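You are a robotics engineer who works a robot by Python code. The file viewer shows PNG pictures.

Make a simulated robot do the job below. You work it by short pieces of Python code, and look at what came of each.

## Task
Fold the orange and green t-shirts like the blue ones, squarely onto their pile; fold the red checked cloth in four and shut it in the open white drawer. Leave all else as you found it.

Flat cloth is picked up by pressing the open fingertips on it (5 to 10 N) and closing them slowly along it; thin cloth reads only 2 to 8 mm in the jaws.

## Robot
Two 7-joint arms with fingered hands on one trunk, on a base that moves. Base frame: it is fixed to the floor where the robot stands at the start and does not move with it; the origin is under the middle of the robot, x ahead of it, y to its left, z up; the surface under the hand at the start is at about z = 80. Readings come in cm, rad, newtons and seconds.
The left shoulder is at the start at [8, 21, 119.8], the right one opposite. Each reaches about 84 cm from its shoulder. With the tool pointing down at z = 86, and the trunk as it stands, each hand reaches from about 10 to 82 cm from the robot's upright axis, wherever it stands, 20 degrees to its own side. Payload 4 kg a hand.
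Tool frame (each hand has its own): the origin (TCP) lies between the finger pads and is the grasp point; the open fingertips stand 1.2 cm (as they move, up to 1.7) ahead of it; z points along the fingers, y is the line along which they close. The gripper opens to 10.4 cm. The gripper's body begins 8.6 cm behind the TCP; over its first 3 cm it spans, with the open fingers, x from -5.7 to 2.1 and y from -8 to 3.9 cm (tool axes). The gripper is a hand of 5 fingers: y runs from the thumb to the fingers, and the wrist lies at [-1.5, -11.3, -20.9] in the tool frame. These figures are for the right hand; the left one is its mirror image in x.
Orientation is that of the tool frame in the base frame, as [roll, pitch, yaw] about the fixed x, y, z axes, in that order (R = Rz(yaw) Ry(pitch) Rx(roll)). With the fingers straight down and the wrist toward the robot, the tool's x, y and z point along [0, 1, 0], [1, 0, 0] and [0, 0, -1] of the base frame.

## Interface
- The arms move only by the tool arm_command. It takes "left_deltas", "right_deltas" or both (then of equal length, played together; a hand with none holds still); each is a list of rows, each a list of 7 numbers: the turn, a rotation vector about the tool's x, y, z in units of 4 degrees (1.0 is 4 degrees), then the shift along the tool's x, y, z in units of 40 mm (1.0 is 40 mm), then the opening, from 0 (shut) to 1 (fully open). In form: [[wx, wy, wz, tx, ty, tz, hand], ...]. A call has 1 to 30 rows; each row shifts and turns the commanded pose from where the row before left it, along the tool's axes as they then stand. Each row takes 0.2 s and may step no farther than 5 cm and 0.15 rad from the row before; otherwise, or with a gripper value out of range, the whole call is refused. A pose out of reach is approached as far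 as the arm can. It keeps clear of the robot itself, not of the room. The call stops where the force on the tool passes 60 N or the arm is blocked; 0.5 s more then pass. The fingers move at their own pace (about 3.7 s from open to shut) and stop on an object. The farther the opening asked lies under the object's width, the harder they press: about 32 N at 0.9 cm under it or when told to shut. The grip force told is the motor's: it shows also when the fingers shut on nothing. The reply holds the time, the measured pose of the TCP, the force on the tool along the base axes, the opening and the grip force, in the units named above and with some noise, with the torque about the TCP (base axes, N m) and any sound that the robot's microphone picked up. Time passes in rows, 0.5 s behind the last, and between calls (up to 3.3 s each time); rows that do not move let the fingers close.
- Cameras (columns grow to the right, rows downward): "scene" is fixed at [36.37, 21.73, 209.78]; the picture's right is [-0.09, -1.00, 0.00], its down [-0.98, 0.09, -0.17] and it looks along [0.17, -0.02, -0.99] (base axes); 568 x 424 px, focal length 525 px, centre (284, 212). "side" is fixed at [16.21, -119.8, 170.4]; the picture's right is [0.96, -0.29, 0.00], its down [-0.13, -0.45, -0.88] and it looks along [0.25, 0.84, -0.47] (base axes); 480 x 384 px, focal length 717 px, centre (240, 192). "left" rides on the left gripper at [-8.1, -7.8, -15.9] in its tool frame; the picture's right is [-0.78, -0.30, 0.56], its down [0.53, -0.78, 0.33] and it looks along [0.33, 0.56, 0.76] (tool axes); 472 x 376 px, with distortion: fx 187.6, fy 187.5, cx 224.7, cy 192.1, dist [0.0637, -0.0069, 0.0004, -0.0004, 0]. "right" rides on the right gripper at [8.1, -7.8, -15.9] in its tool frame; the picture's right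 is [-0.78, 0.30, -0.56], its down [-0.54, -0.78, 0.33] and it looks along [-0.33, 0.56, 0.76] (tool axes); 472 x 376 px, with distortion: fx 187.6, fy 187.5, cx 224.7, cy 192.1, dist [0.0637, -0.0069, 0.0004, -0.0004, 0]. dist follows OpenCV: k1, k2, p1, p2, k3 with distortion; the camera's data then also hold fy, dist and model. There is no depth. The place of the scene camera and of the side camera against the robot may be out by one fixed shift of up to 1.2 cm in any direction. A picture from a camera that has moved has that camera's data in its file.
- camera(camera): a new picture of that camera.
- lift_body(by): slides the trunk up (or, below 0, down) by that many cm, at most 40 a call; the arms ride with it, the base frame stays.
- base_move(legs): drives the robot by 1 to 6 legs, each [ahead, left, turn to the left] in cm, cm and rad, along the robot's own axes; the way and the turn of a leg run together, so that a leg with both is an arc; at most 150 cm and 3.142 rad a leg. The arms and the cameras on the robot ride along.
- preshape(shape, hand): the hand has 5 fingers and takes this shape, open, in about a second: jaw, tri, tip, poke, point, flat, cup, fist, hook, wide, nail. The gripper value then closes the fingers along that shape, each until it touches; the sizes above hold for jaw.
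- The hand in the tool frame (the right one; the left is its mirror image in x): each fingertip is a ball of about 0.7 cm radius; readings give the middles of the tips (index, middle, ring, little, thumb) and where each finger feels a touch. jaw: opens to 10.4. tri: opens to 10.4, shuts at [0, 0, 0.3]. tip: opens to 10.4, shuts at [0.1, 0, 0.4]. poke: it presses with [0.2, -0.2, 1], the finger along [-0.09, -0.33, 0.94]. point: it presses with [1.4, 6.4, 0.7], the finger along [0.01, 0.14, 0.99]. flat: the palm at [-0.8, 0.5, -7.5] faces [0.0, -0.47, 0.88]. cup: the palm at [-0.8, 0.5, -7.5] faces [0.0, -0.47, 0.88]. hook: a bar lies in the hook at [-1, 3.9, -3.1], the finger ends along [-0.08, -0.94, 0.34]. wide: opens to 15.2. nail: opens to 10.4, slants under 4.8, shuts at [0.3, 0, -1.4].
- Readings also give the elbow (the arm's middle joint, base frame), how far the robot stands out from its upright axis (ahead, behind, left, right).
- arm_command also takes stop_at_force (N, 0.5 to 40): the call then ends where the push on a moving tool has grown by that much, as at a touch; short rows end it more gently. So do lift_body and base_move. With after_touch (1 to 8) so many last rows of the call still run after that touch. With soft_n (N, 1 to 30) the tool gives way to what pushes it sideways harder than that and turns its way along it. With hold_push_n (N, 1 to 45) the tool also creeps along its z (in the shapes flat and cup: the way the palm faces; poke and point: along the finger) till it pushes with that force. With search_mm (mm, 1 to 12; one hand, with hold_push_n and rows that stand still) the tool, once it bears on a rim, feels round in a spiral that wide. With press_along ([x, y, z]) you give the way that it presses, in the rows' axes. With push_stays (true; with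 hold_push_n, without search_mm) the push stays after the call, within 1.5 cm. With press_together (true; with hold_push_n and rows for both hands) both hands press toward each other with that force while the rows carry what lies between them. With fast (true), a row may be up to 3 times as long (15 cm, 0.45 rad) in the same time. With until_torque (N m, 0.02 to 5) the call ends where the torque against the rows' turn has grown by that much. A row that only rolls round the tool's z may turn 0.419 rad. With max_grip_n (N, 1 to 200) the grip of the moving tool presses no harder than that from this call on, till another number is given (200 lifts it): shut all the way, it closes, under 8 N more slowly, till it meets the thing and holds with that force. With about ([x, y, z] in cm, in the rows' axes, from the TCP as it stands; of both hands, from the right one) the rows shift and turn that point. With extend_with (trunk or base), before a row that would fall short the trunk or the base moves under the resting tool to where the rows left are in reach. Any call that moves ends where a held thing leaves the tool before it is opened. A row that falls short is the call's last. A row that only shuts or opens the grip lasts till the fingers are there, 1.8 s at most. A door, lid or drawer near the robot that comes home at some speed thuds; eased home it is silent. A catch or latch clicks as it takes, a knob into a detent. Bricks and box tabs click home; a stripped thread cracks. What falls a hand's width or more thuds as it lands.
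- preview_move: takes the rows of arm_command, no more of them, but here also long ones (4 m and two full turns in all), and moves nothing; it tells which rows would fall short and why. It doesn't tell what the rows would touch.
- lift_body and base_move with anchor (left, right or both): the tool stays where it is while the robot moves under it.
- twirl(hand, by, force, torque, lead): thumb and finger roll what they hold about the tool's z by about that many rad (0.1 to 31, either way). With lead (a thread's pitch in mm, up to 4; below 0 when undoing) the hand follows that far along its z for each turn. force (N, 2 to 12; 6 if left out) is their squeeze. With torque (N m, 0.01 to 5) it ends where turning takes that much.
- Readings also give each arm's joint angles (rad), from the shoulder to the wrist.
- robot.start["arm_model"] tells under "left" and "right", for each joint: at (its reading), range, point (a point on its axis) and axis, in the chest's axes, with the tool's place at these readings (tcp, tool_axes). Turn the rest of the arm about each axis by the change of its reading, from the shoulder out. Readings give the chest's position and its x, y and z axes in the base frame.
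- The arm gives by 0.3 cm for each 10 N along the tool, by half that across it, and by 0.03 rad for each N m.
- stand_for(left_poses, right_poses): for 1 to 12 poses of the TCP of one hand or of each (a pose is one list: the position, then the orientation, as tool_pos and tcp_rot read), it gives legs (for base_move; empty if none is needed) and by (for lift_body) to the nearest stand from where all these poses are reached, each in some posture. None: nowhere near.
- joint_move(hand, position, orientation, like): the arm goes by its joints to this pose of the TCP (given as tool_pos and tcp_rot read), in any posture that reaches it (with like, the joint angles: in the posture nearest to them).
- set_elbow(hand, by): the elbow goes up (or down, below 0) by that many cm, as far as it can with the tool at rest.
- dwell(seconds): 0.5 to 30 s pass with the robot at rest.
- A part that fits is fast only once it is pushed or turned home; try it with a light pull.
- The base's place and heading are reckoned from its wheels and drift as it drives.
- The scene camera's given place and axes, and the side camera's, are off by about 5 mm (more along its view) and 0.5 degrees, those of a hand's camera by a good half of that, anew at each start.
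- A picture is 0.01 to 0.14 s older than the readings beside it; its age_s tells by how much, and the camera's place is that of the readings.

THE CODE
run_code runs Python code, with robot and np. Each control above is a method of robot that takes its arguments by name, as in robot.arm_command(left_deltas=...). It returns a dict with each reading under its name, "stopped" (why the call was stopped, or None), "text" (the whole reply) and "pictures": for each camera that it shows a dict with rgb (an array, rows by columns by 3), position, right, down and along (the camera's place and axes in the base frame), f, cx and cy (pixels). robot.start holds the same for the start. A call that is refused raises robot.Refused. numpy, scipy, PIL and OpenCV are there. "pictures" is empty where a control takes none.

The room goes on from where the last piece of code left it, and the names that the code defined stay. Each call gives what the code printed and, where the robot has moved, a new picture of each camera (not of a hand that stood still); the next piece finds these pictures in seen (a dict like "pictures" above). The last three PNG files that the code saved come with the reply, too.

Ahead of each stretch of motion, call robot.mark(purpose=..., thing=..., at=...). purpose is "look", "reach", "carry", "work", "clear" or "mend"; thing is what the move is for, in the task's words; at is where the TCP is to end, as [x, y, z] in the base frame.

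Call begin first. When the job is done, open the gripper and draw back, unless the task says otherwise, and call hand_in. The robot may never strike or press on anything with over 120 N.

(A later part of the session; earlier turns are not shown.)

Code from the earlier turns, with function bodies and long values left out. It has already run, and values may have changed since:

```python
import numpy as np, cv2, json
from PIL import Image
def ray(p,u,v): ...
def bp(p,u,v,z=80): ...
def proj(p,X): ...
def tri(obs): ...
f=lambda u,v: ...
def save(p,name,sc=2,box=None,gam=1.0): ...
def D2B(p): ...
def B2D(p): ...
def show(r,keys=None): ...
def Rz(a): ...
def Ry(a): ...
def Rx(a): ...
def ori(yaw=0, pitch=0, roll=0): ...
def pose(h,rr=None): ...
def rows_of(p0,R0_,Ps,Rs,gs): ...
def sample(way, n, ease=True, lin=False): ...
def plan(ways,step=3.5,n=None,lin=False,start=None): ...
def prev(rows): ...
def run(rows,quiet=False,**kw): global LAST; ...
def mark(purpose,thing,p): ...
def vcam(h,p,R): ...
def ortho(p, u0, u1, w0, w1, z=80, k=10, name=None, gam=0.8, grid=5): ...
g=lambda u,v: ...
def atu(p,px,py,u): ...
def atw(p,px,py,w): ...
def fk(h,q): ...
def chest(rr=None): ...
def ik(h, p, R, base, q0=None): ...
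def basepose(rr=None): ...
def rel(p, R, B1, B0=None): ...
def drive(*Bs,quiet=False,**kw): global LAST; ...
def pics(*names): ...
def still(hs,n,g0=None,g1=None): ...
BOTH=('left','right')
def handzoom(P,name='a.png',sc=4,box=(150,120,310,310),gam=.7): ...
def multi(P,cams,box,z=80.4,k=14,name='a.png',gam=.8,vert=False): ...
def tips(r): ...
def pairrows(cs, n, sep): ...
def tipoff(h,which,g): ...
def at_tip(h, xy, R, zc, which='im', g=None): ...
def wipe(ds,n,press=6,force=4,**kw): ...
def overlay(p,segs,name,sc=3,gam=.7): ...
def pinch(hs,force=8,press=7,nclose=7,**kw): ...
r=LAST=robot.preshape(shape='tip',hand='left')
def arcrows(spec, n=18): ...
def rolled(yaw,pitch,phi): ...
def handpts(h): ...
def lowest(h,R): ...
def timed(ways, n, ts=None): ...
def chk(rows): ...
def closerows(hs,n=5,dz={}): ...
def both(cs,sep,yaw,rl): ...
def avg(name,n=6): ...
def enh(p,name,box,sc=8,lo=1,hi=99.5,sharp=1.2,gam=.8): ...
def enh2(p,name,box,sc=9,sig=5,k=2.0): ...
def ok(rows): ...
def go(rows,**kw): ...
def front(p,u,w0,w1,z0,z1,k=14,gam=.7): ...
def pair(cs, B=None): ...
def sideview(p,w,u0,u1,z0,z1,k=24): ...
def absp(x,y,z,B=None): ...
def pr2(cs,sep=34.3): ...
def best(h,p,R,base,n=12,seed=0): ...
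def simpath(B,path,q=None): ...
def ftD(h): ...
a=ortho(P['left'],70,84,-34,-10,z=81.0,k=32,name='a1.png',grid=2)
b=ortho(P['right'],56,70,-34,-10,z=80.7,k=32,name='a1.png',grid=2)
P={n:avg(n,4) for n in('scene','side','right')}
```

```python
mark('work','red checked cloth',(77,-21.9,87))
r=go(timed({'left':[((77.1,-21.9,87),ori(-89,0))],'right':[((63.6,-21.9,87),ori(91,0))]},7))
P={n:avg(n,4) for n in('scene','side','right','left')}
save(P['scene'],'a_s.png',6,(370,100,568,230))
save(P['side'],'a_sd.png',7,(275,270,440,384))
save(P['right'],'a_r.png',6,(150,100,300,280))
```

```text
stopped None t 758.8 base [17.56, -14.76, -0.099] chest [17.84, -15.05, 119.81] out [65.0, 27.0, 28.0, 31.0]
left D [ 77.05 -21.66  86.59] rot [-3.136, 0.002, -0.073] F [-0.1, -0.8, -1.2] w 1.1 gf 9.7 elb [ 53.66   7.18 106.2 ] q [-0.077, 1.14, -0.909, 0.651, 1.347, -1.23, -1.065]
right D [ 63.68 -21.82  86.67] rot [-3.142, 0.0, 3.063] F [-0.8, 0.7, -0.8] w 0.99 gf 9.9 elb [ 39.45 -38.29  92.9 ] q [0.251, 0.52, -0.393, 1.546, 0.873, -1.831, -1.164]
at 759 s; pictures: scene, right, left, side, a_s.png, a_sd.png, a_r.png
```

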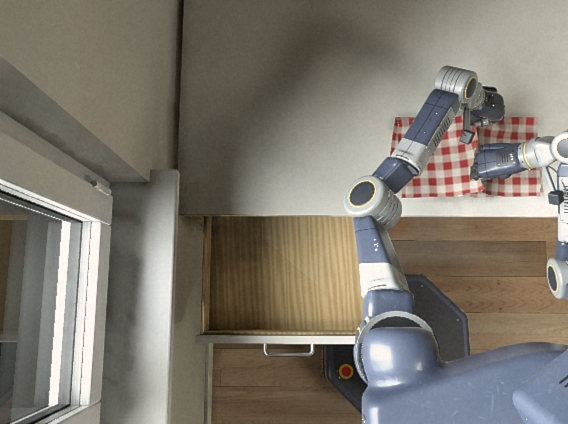

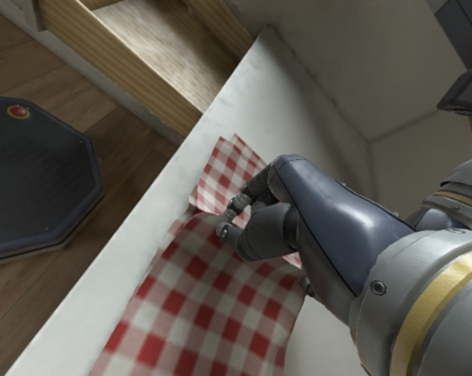

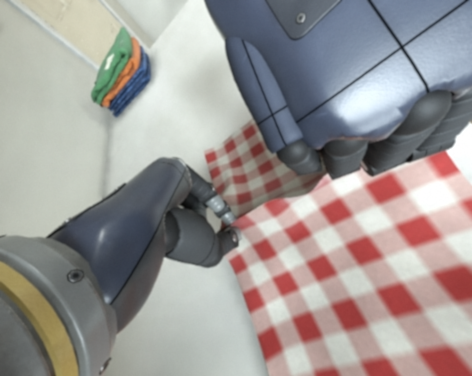

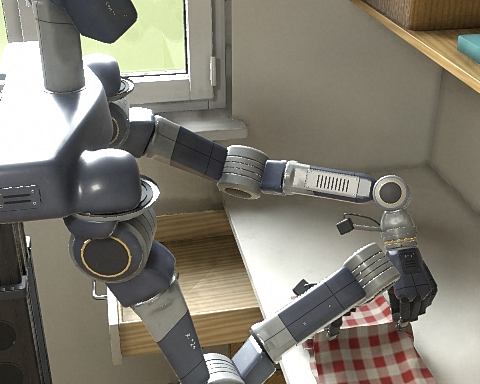

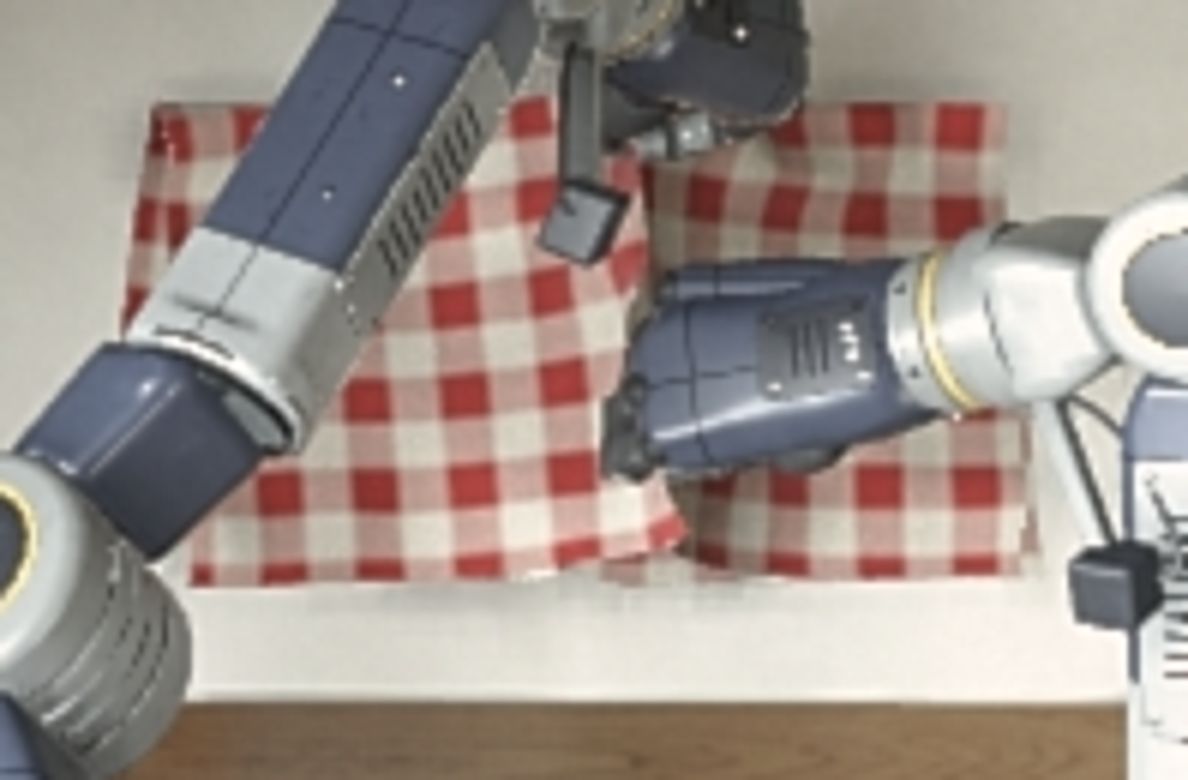

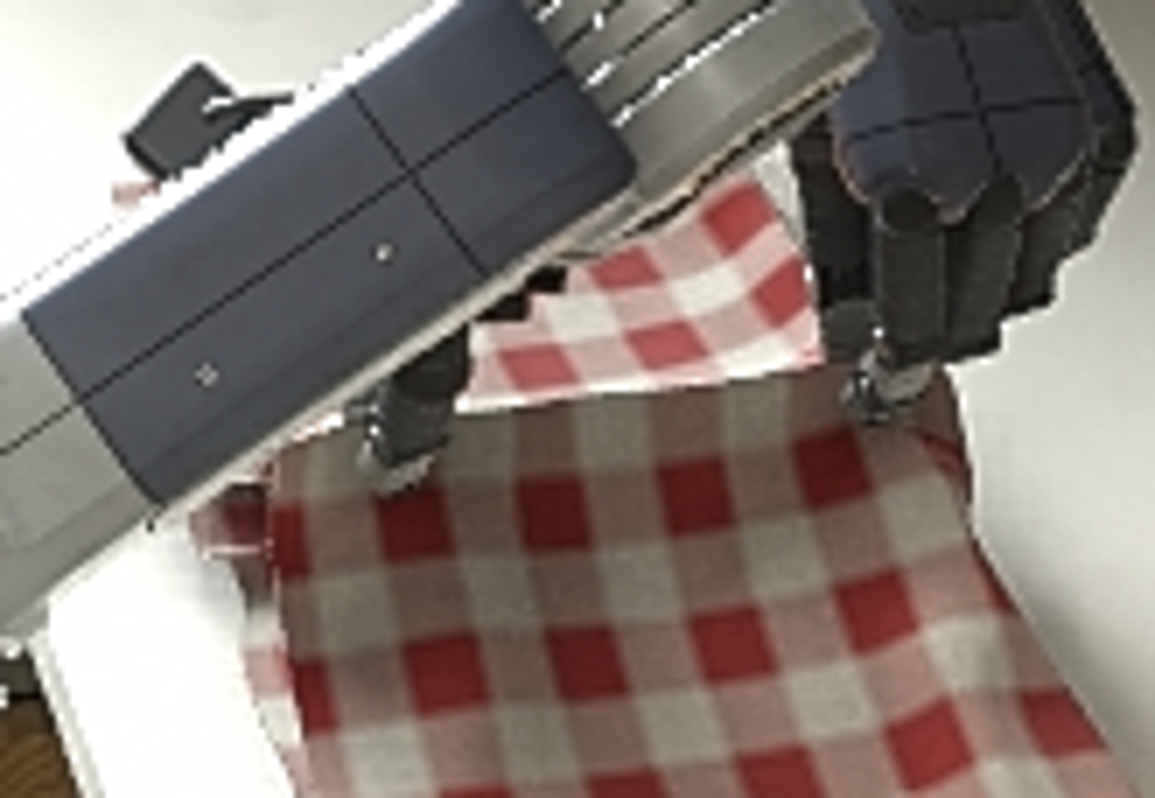

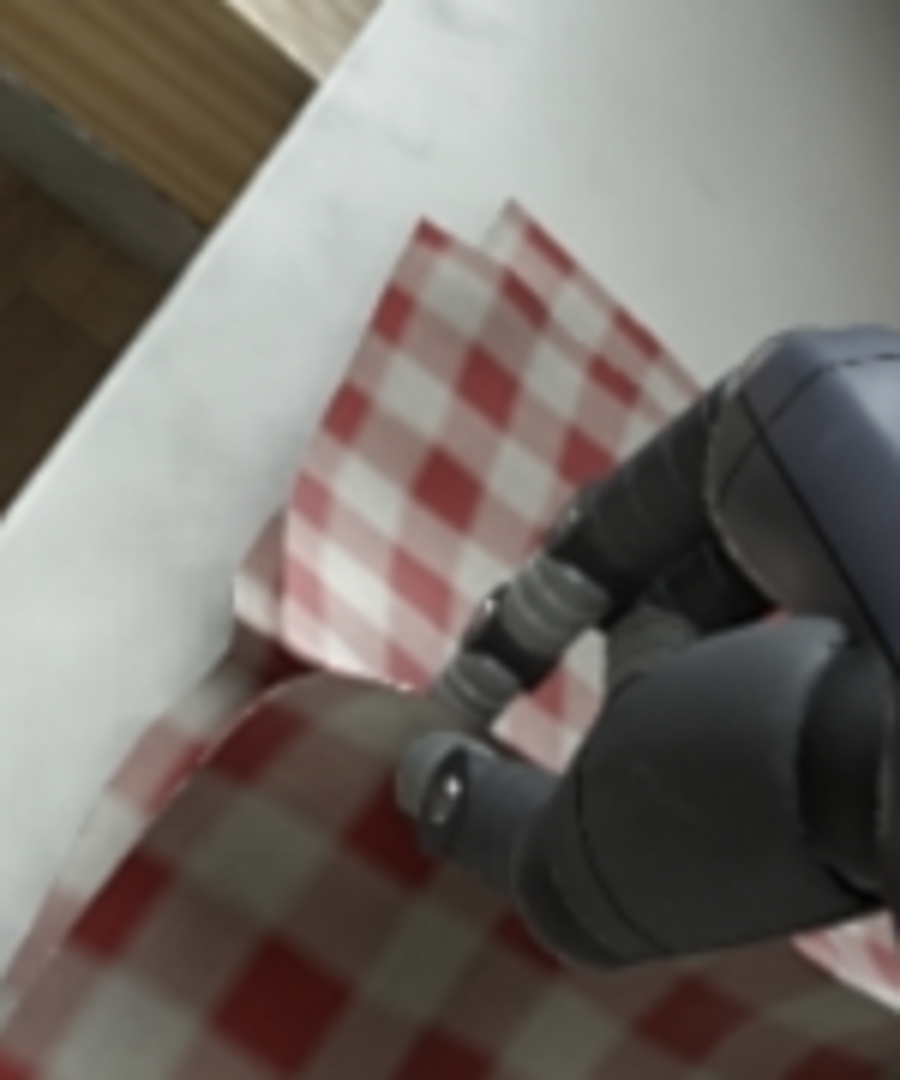

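```python
mark('mend','red checked cloth',(77.3,-21.8,81.3))
r=go(timed({'left':[((77.3,-21.8,81.5),ori(-89,0))],'right':[((63.6,-21.8,81.5),ori(91,0))]},7),quiet=True)
rows={h:[[0,0,0,0,0,0,0.]]*2+[[0,0,0,0,0,0,float(x)] for x in np.linspace(.12,.42,7)]+[[0,0,0,0,0,0,.42]]*2 for h in BOTH}
r=run(rows,hold_push_n=5)
P={n:avg(n,4) for n in('scene','side','right','left')}
save(P['scene'],'a_s.png',6,(370,100,568,230))
save(P['side'],'a_sd.png',7,(275,270,440,384))
multi(P,['scene','left','right'],(52,88,-48,4),80.7,10,'a_multi.png')
```

```text
stopped None t 766.5 base [17.56, -14.76, -0.099] chest [17.68, -14.97, 119.82] out [65.0, 27.0, 28.0, 30.0]
left D [ 77.33 -21.92  81.28] rot [3.136, -0.002, -0.08] F [-1.3, -0.6, 5.0] w 4.44 gf 0.0 elb [ 52.95   5.2  105.1 ] q [-0.152, 1.1, -0.859, 0.468, 1.361, -1.143, -1.229]
right D [ 63.57 -21.75  81.32] rot [-3.138, -0.002, 3.063] F [0.6, 2.6, 6.5] w 4.55 gf 0.1 elb [ 37.3 -37.9  91.9] q [0.262, 0.442, -0.41, 1.456, 0.822, -1.716, -1.281]
at 767 s; pictures: scene, right, left, side, a_s.png, a_sd.png, a_multi.png
```

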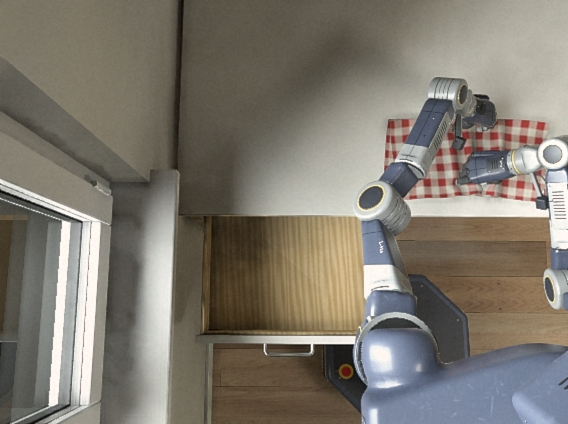

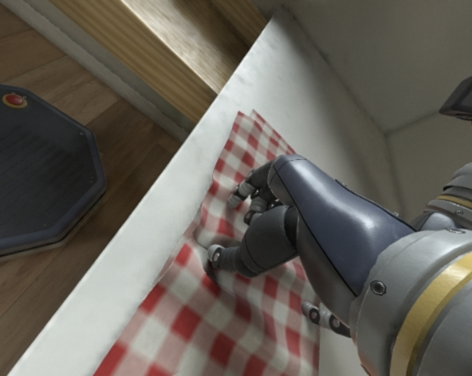

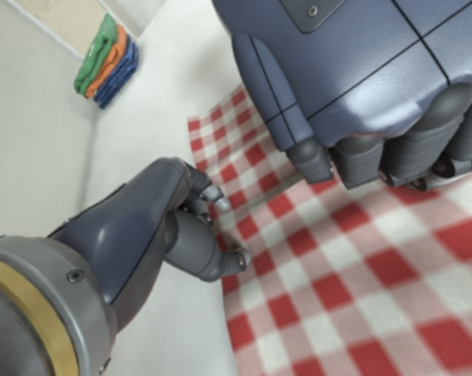

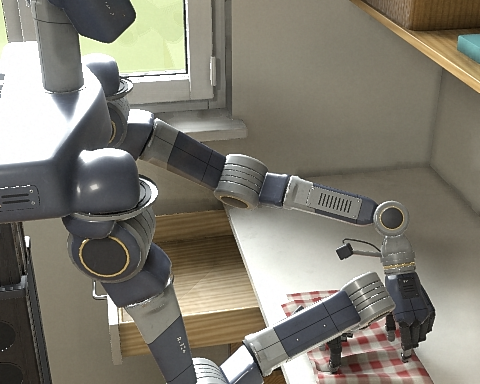

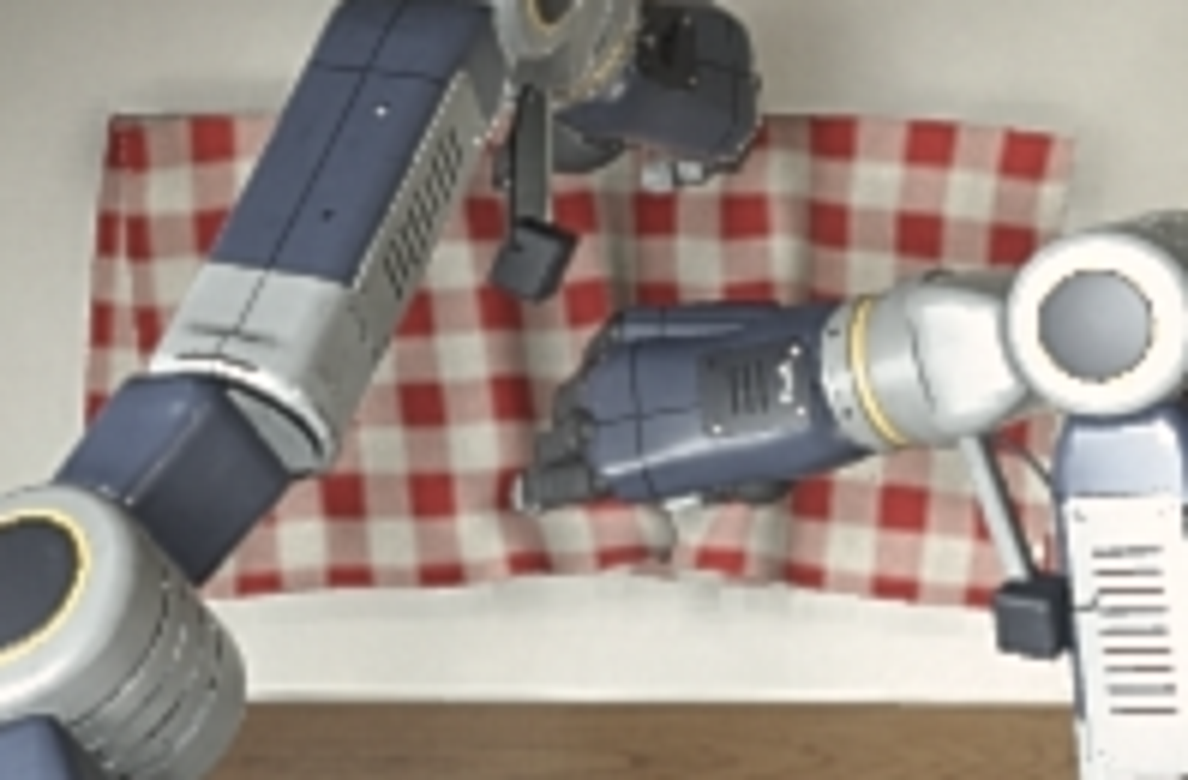

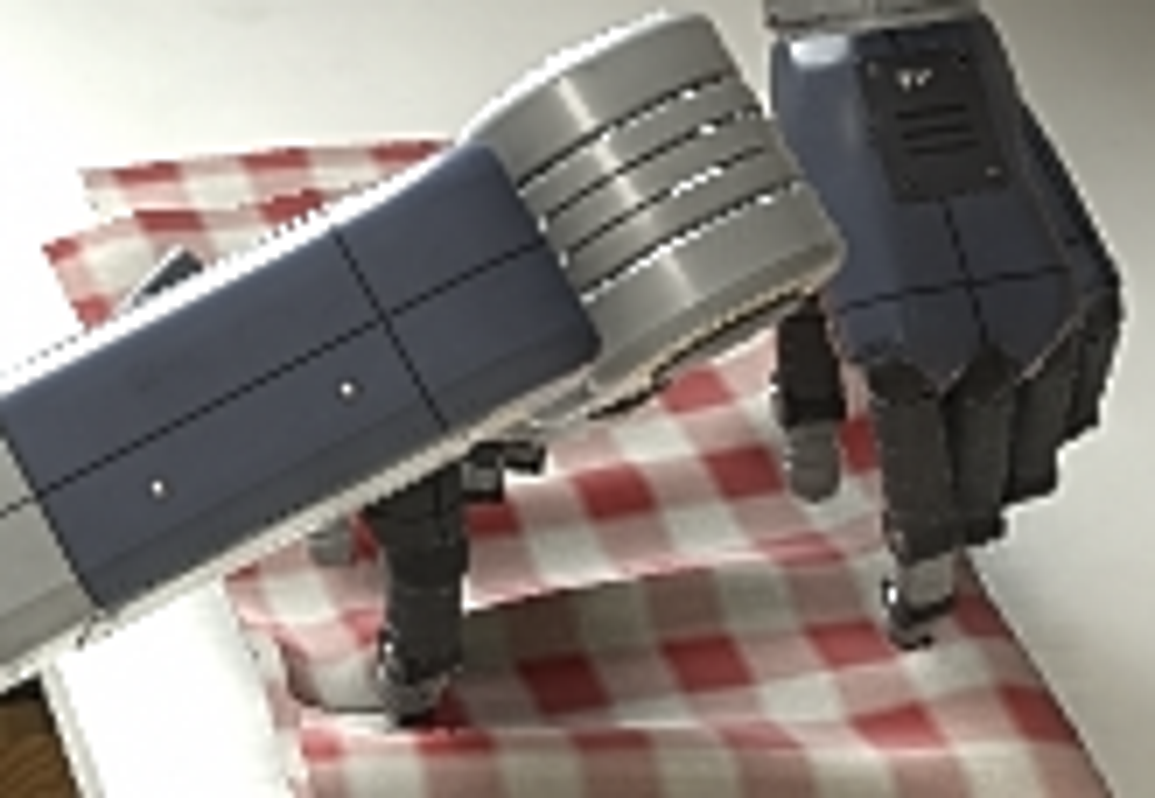

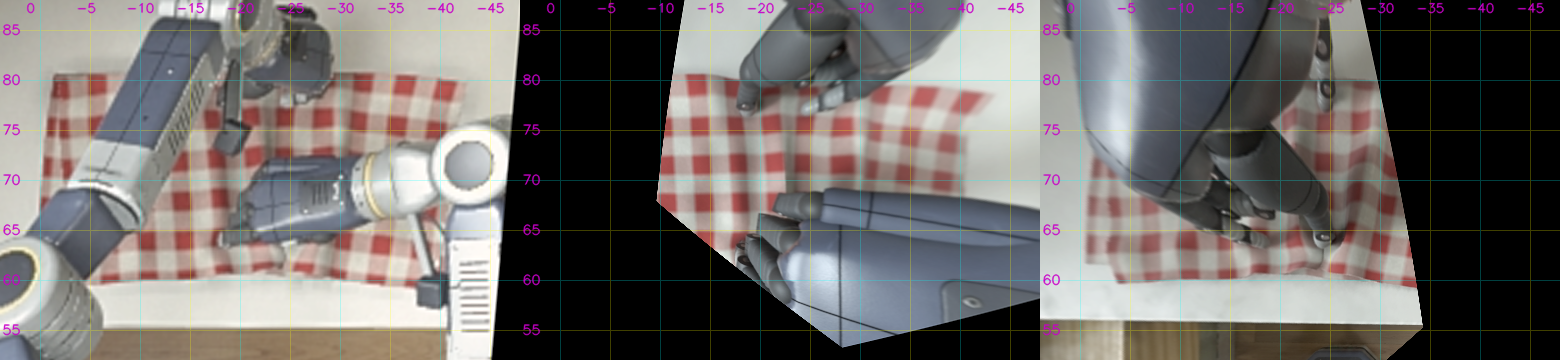

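```python
mark('mend','red checked cloth',(64.5,-6.5,81.2))
ways={'left':[((77,-21.5,84),ori(-89,0),.42),((70,-14,85),ori(-85,0),.36),((64.5,-10.5,83.5),ori(-85,0),.3),((64.5,-10,81.9),ori(-85,0),.3)],
      'right':[((63.6,-22.2,84.3),ori(91,0),.42),((64,-29,85.2),ori(88,0),.36),((64,-34,83.5),ori(86,0),.3),((64,-34.5,81.9),ori(86,0),.3)]}
r=go(timed(ways,14,ts=[.22,.55,.85,1]),quiet=True)
r=wipe({'left':(0.6,3.8),'right':(0.3,-2.4)},10,press=5,force=5)
P={n:avg(n,4) for n in('scene','side','right','left')}
save(P['scene'],'a_s.png',6,(370,100,568,230))
save(P['side'],'a_sd.png',7,(275,270,440,384))
multi(P,['scene','left','right'],(52,88,-48,4),80.7,10,'a_multi.png')
```

```text
stopped None t 773.3 base [17.56, -14.76, -0.099] chest [17.62, -14.98, 119.78] out [52.0, 27.0, 40.0, 40.0]
left D [64.86 -6.44 81.37] rot [3.131, 0.002, -0.014] F [-2.6, -5.5, 5.6] w 2.09 gf 0.5 elb [39.56 18.98 94.91] q [0.621, 0.628, -1.058, 1.447, 1.108, -1.41, -1.025]
right D [ 64.22 -36.79  81.28] rot [3.138, -0.002, 2.981] F [0.7, 6.9, 5.8] w 3.22 gf 0.1 elb [ 37.24 -41.42  92.5 ] q [0.553, 0.501, -0.3, 1.354, 0.824, -1.894, -1.557]
at 773 s; pictures: scene, right, left, side, a_s.png, a_sd.png, a_multi.png
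```

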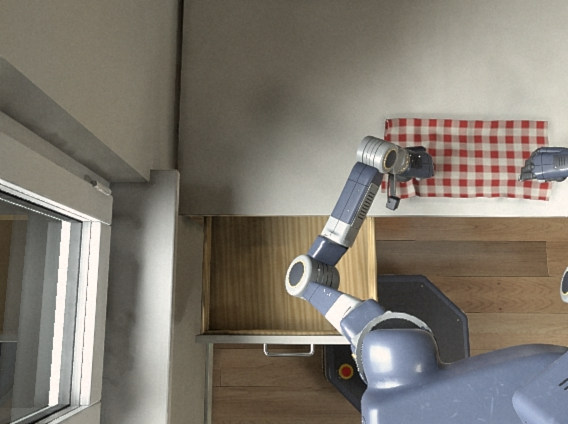

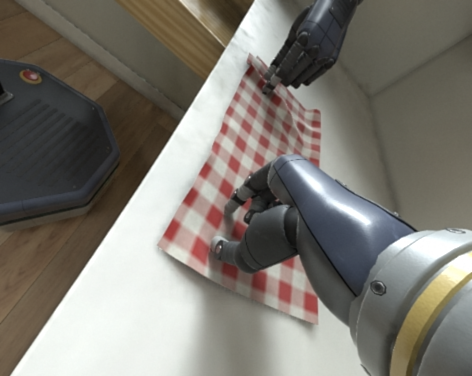

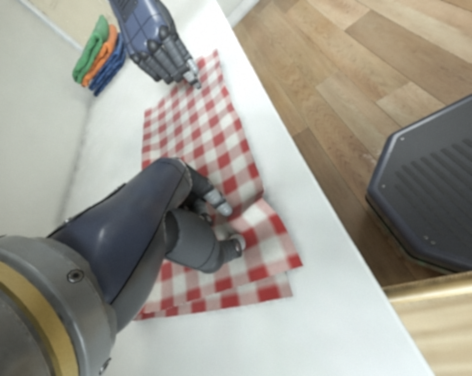

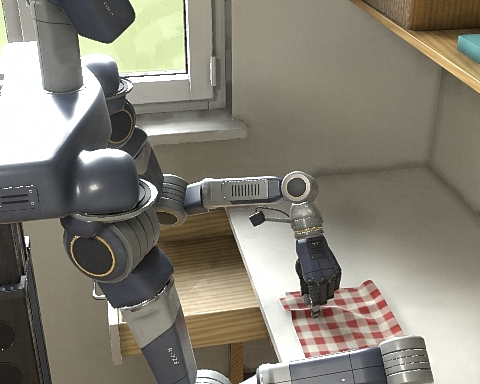

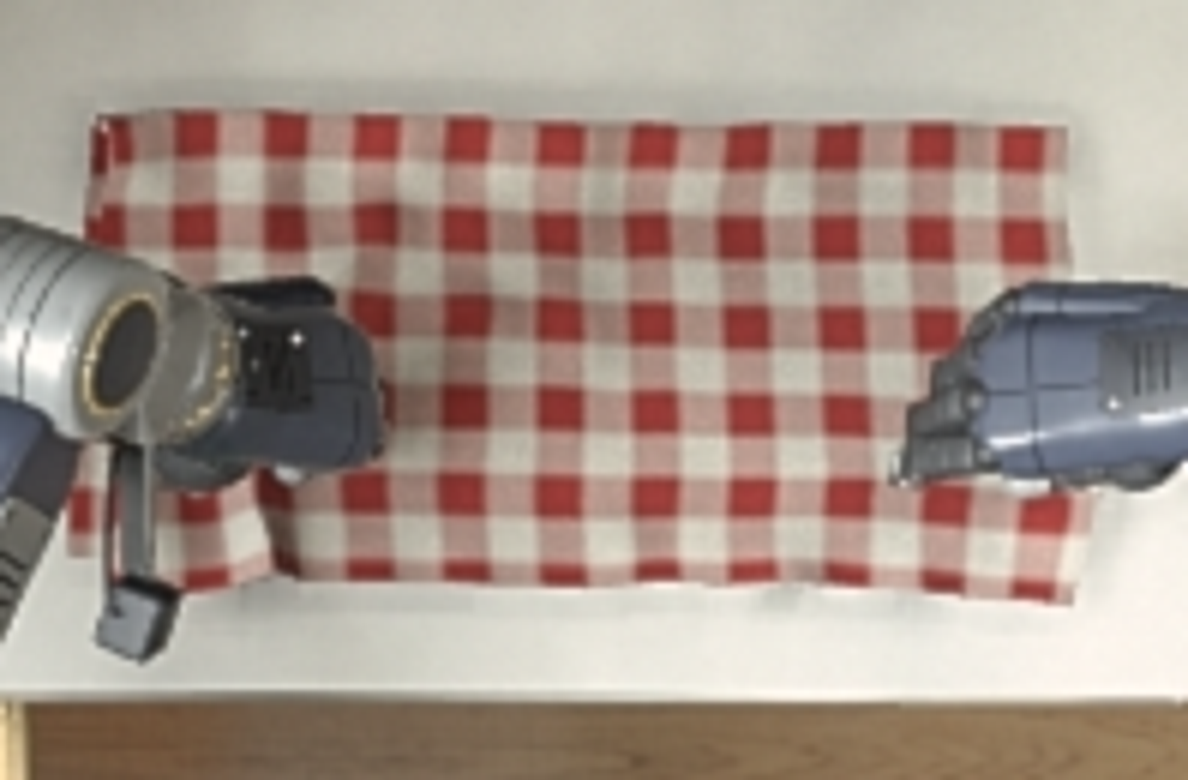

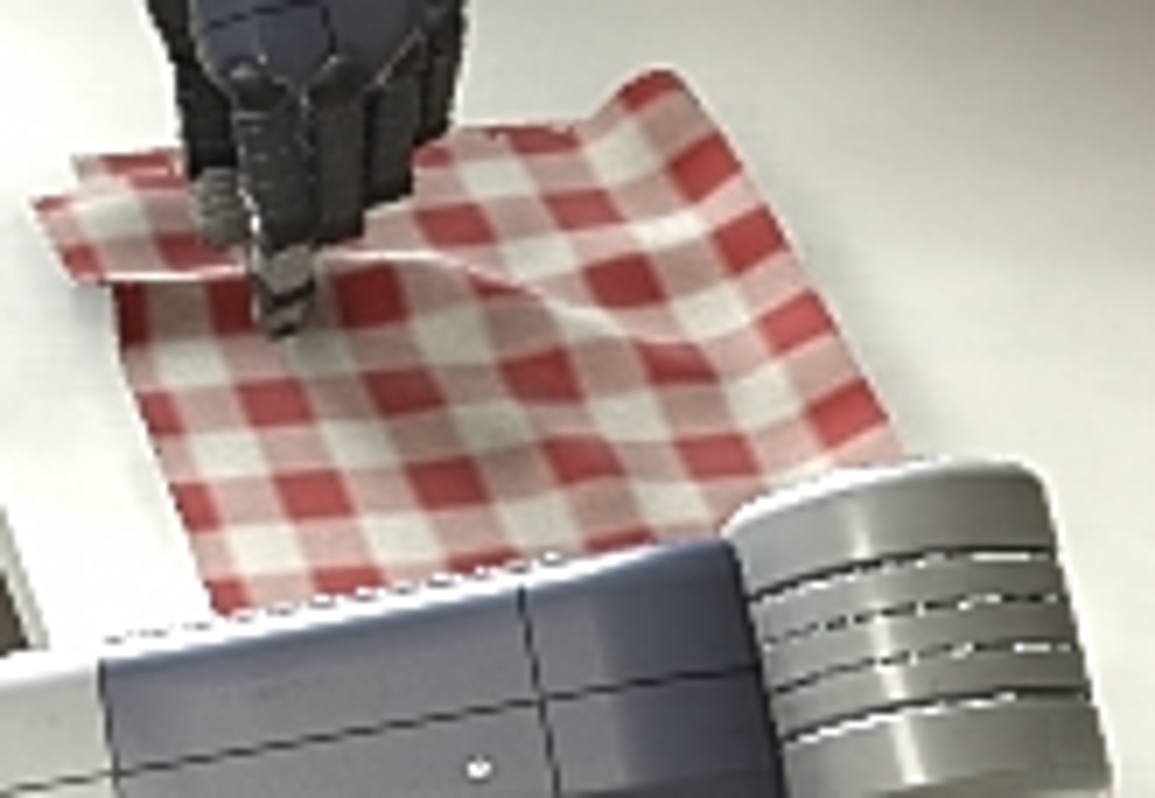

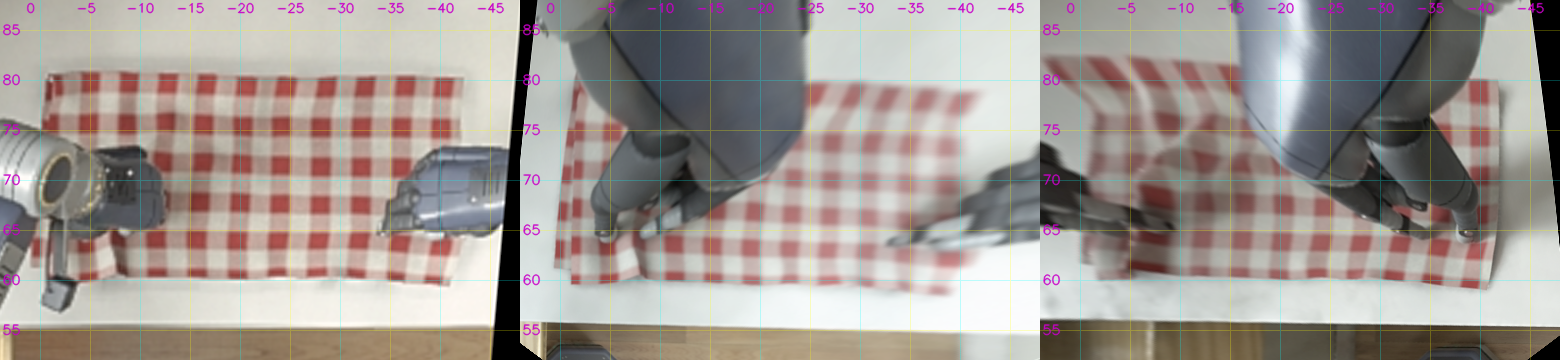

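```python
mark('mend','red checked cloth',(65.3,-5.6,81.3))
p,R=pose('left');t=R.T@np.array([0.5,0.7,0])/4/6
rows={'left':[[0,0,0,*map(float,t),float(g)] for g in np.linspace(.32,.42,6)]+[[0,0,0,0,0,0,.42]]*1}
r=run(rows,hold_push_n=4)
P={n:avg(n,3) for n in('side','right','left')}
save(P['side'],'a_sd.png',7,(265,270,430,384))
save(P['left'],'a_l.png',5,(120,160,330,340))
```

```text
stopped None t 775.2 base [17.56, -14.76, -0.099] chest [17.67, -14.97, 119.77] out [53.0, 27.0, 40.0, 40.0]
left D [65.44 -5.47 81.16] rot [-3.14, 0.002, -0.011] F [-1.2, 0.3, 2.6] w 3.59 gf 4.9 elb [39.84 19.21 95.2 ] q [0.625, 0.642, -1.051, 1.424, 1.11, -1.419, -1.042]
right D [ 64.28 -36.97  81.24] rot [-3.14, -0.002, 2.979] F [0.2, 1.3, 4.8] w 3.12 gf 9.3 elb [ 37.25 -41.52  92.5 ] q [0.555, 0.501, -0.298, 1.353, 0.819, -1.894, -1.559]
at 776 s; pictures: scene, right, left, side, a_sd.png, a_l.png
```

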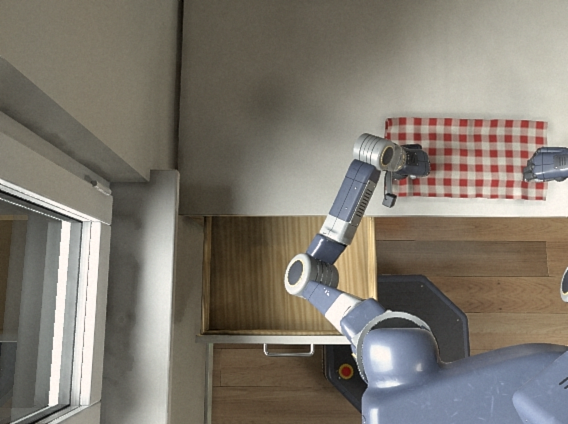

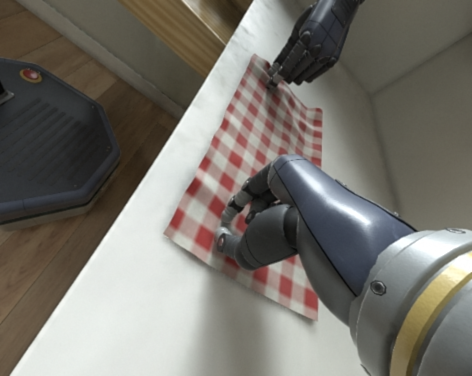

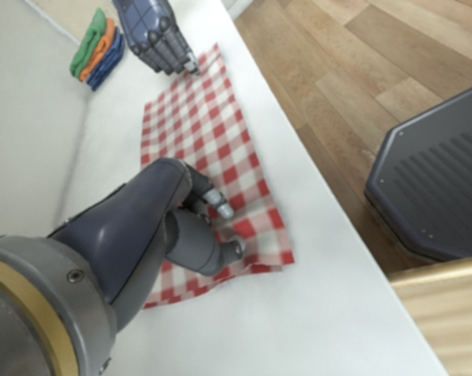

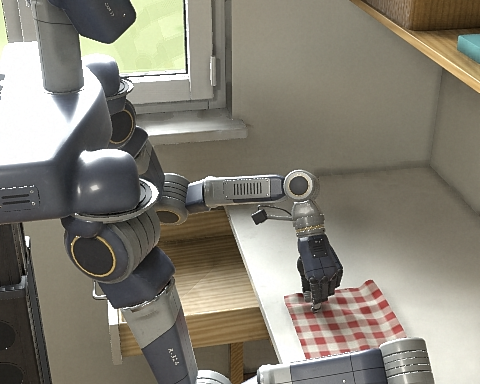

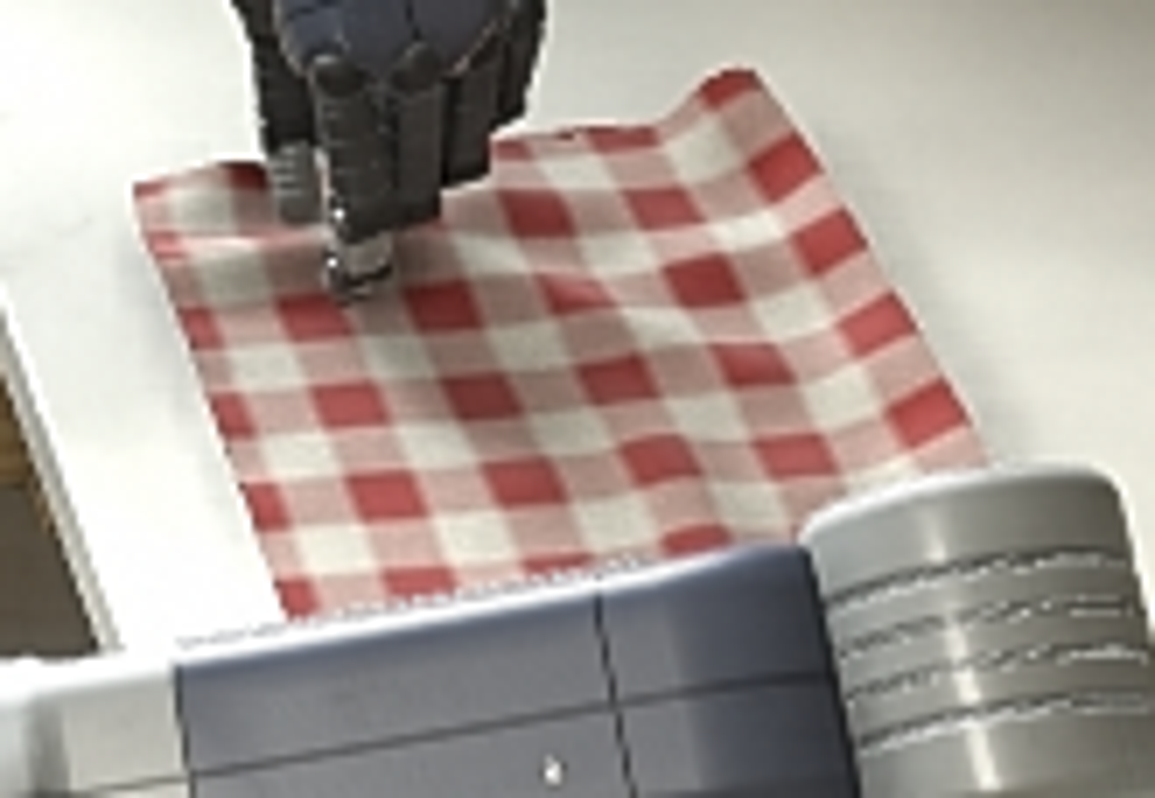

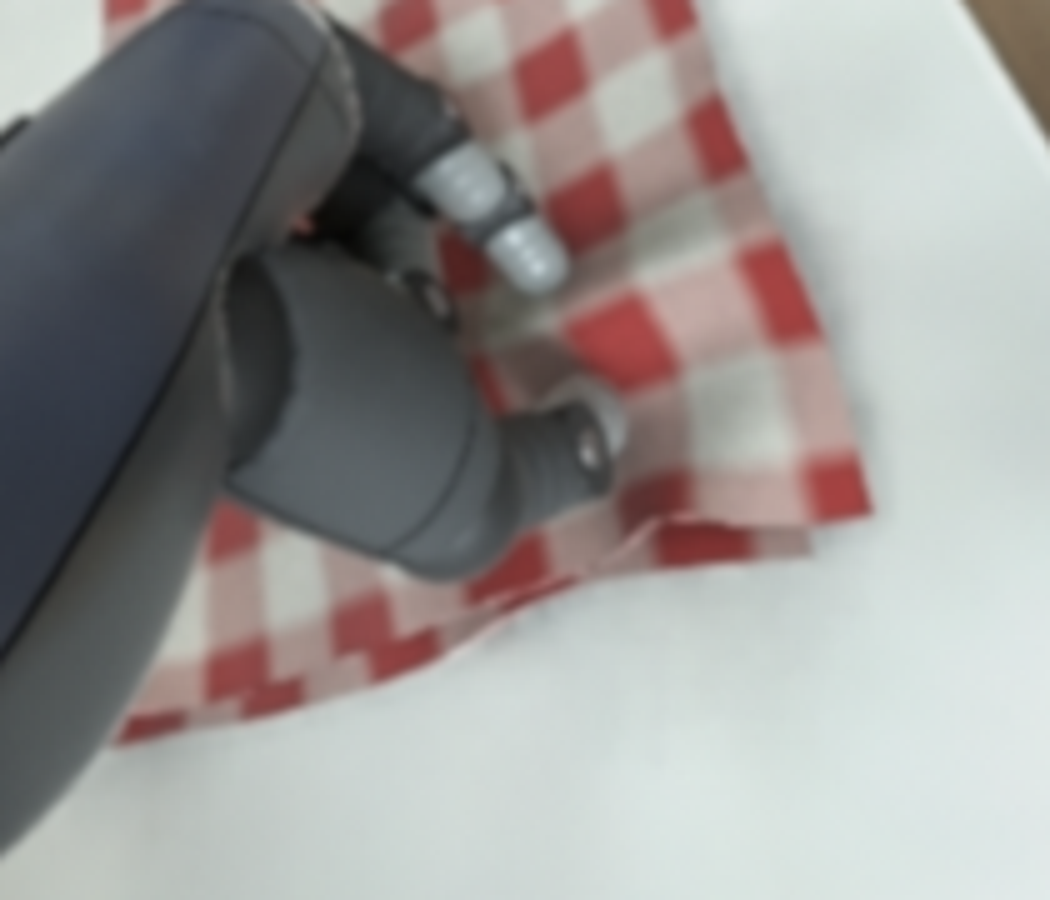

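```python
mark('reach','red checked cloth',(76.5,-21.2,84))
ways={'left':[((65.5,-5.5,84),ori(-85,0),.42),((73,-12,86),ori(-87,0),.6),((76.6,-21.2,84.2),ori(-90,0),.74)],
      'right':[((64.3,-37,84),ori(86,0),.32),((63.8,-31,86),ori(88,0),.55),((63.6,-21.2,84.2),ori(90,0),.74)]}
r=go(timed(ways,14,ts=[.25,.62,1]))
P={n:avg(n,4) for n in('scene','side','right','left')}
multi(P,['scene','left','right'],(52,88,-48,4),80.6,10,'a_multi.png')
a=ortho(P['left'],70,84,-34,-10,z=80.7,k=32,name='a1.png',grid=2)
b=ortho(P['right'],56,70,-34,-10,z=80.6,k=32,name='a1.png',grid=2)
Image.fromarray(np.vstack([a,b])).save('a1.png')
for h in BOTH:
    F=ftD(h);print(h,'index',F[0].round(2),'thumb',F[4].round(2),'mid',((F[0]+F[4])/2).round(2))
```

```text
stopped None t 778.8 base [17.56, -14.76, -0.099] chest [17.83, -15.06, 119.84] out [64.0, 27.0, 28.0, 30.0]
left D [ 76.72 -21.14  84.05] rot [-3.138, -0.002, -0.093] F [-0.9, -0.2, -0.7] w 7.66 gf 0.0 elb [ 52.97   7.01 104.9 ] q [-0.086, 1.093, -0.867, 0.625, 1.318, -1.215, -1.138]
right D [ 63.55 -21.27  84.13] rot [3.138, -0.002, 3.044] F [-0.3, -0.9, -1.3] w 7.93 gf 0.0 elb [ 38.08 -37.72  92.2 ] q [0.234, 0.466, -0.38, 1.52, 0.833, -1.768, -1.201]
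left index [ 76.74 -25.63  83.67] thumb [ 76.74 -16.58  83.84] mid [ 76.74 -21.11  83.76]
right index [ 63.53 -16.82  83.59] thumb [ 63.53 -25.85  83.83] mid [ 63.53 -21.34  83.71]
at 779 s; pictures: scene, right, left, side, a_multi.png, a1.png
```

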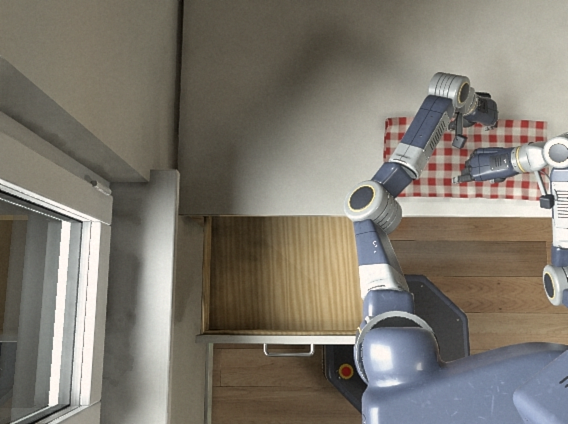

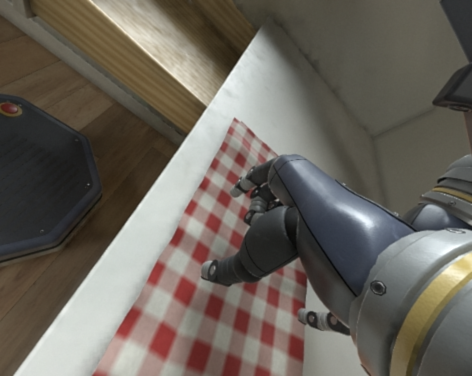

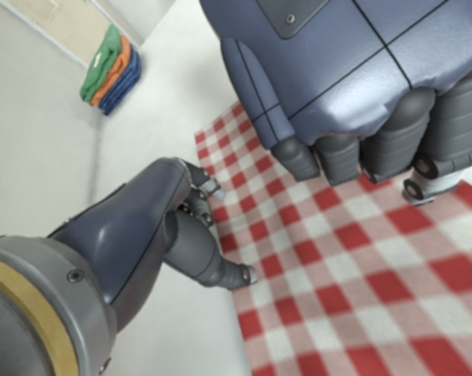

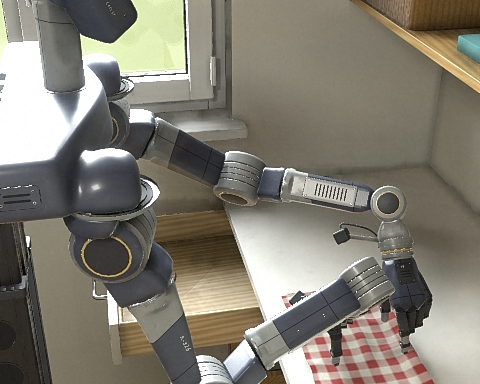

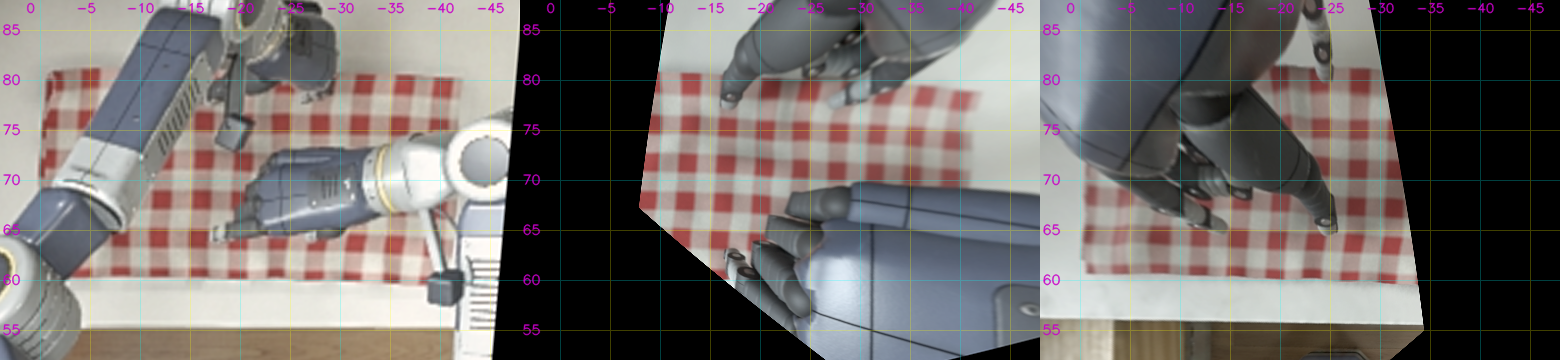

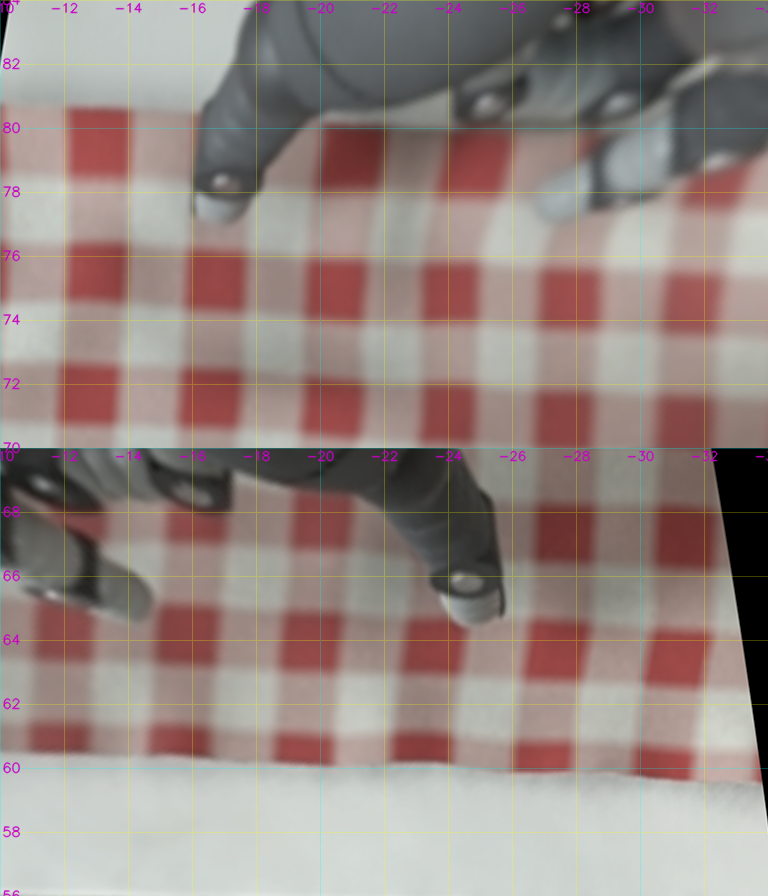

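```python
mark('reach','red checked cloth',(76.7,-21.7,81.2))
go(timed({'left':[((76.7,-21.7,82.0),ori(-93,0))],'right':[((63.8,-20.7,82.0),ori(87,0))]},3),quiet=True)
r=pinch(BOTH,force=9,press=5,nclose=16)
P={n:avg(n,3) for n in('scene','side','right','left')}
save(P['scene'],'a_s.png',6,(370,100,568,230))
save(P['side'],'a_sd.png',7,(275,270,440,384))
handzoom(P,'a_hz.png')
```

```text
stopped None t 790.9 base [17.56, -14.76, -0.099] chest [17.6, -15.01, 119.85] out [64.0, 27.0, 28.0, 30.0]
left D [ 76.72 -22.02  81.16] rot [3.126, -0.002, -0.15] F [-1.2, -1.4, 8.0] w 1.25 gf 10.1 elb [ 52.89   4.69 105.1 ] q [-0.169, 1.103, -0.815, 0.433, 1.363, -1.183, -1.319]
right D [ 63.84 -20.66  81.12] rot [3.133, 0.005, 2.991] F [-0.9, 0.8, 8.4] w 1.43 gf 9.5 elb [ 36.75 -37.35  91.6 ] q [0.227, 0.415, -0.384, 1.473, 0.794, -1.66, -1.225]
['left_fingertips: [[-0.14, 1.01, 0.33], [0.76, -0.18, -5.92], [2.58, -0.46, -6.55], [3.78, -0.62, -7.03], [-0.14, -0.81, 0.18]]', 'right_fingertips: [[0.15, 0.88, 0.2], [-0.82, -0.28, -5.76], [-2.47, -0.51, -6.46], [-3.69, -0.56, -6.99], [-0.02, -0.79, 0.04]]']
at 791 s; pictures: scene, right, left, side, a_s.png, a_sd.png, a_hz.png
```

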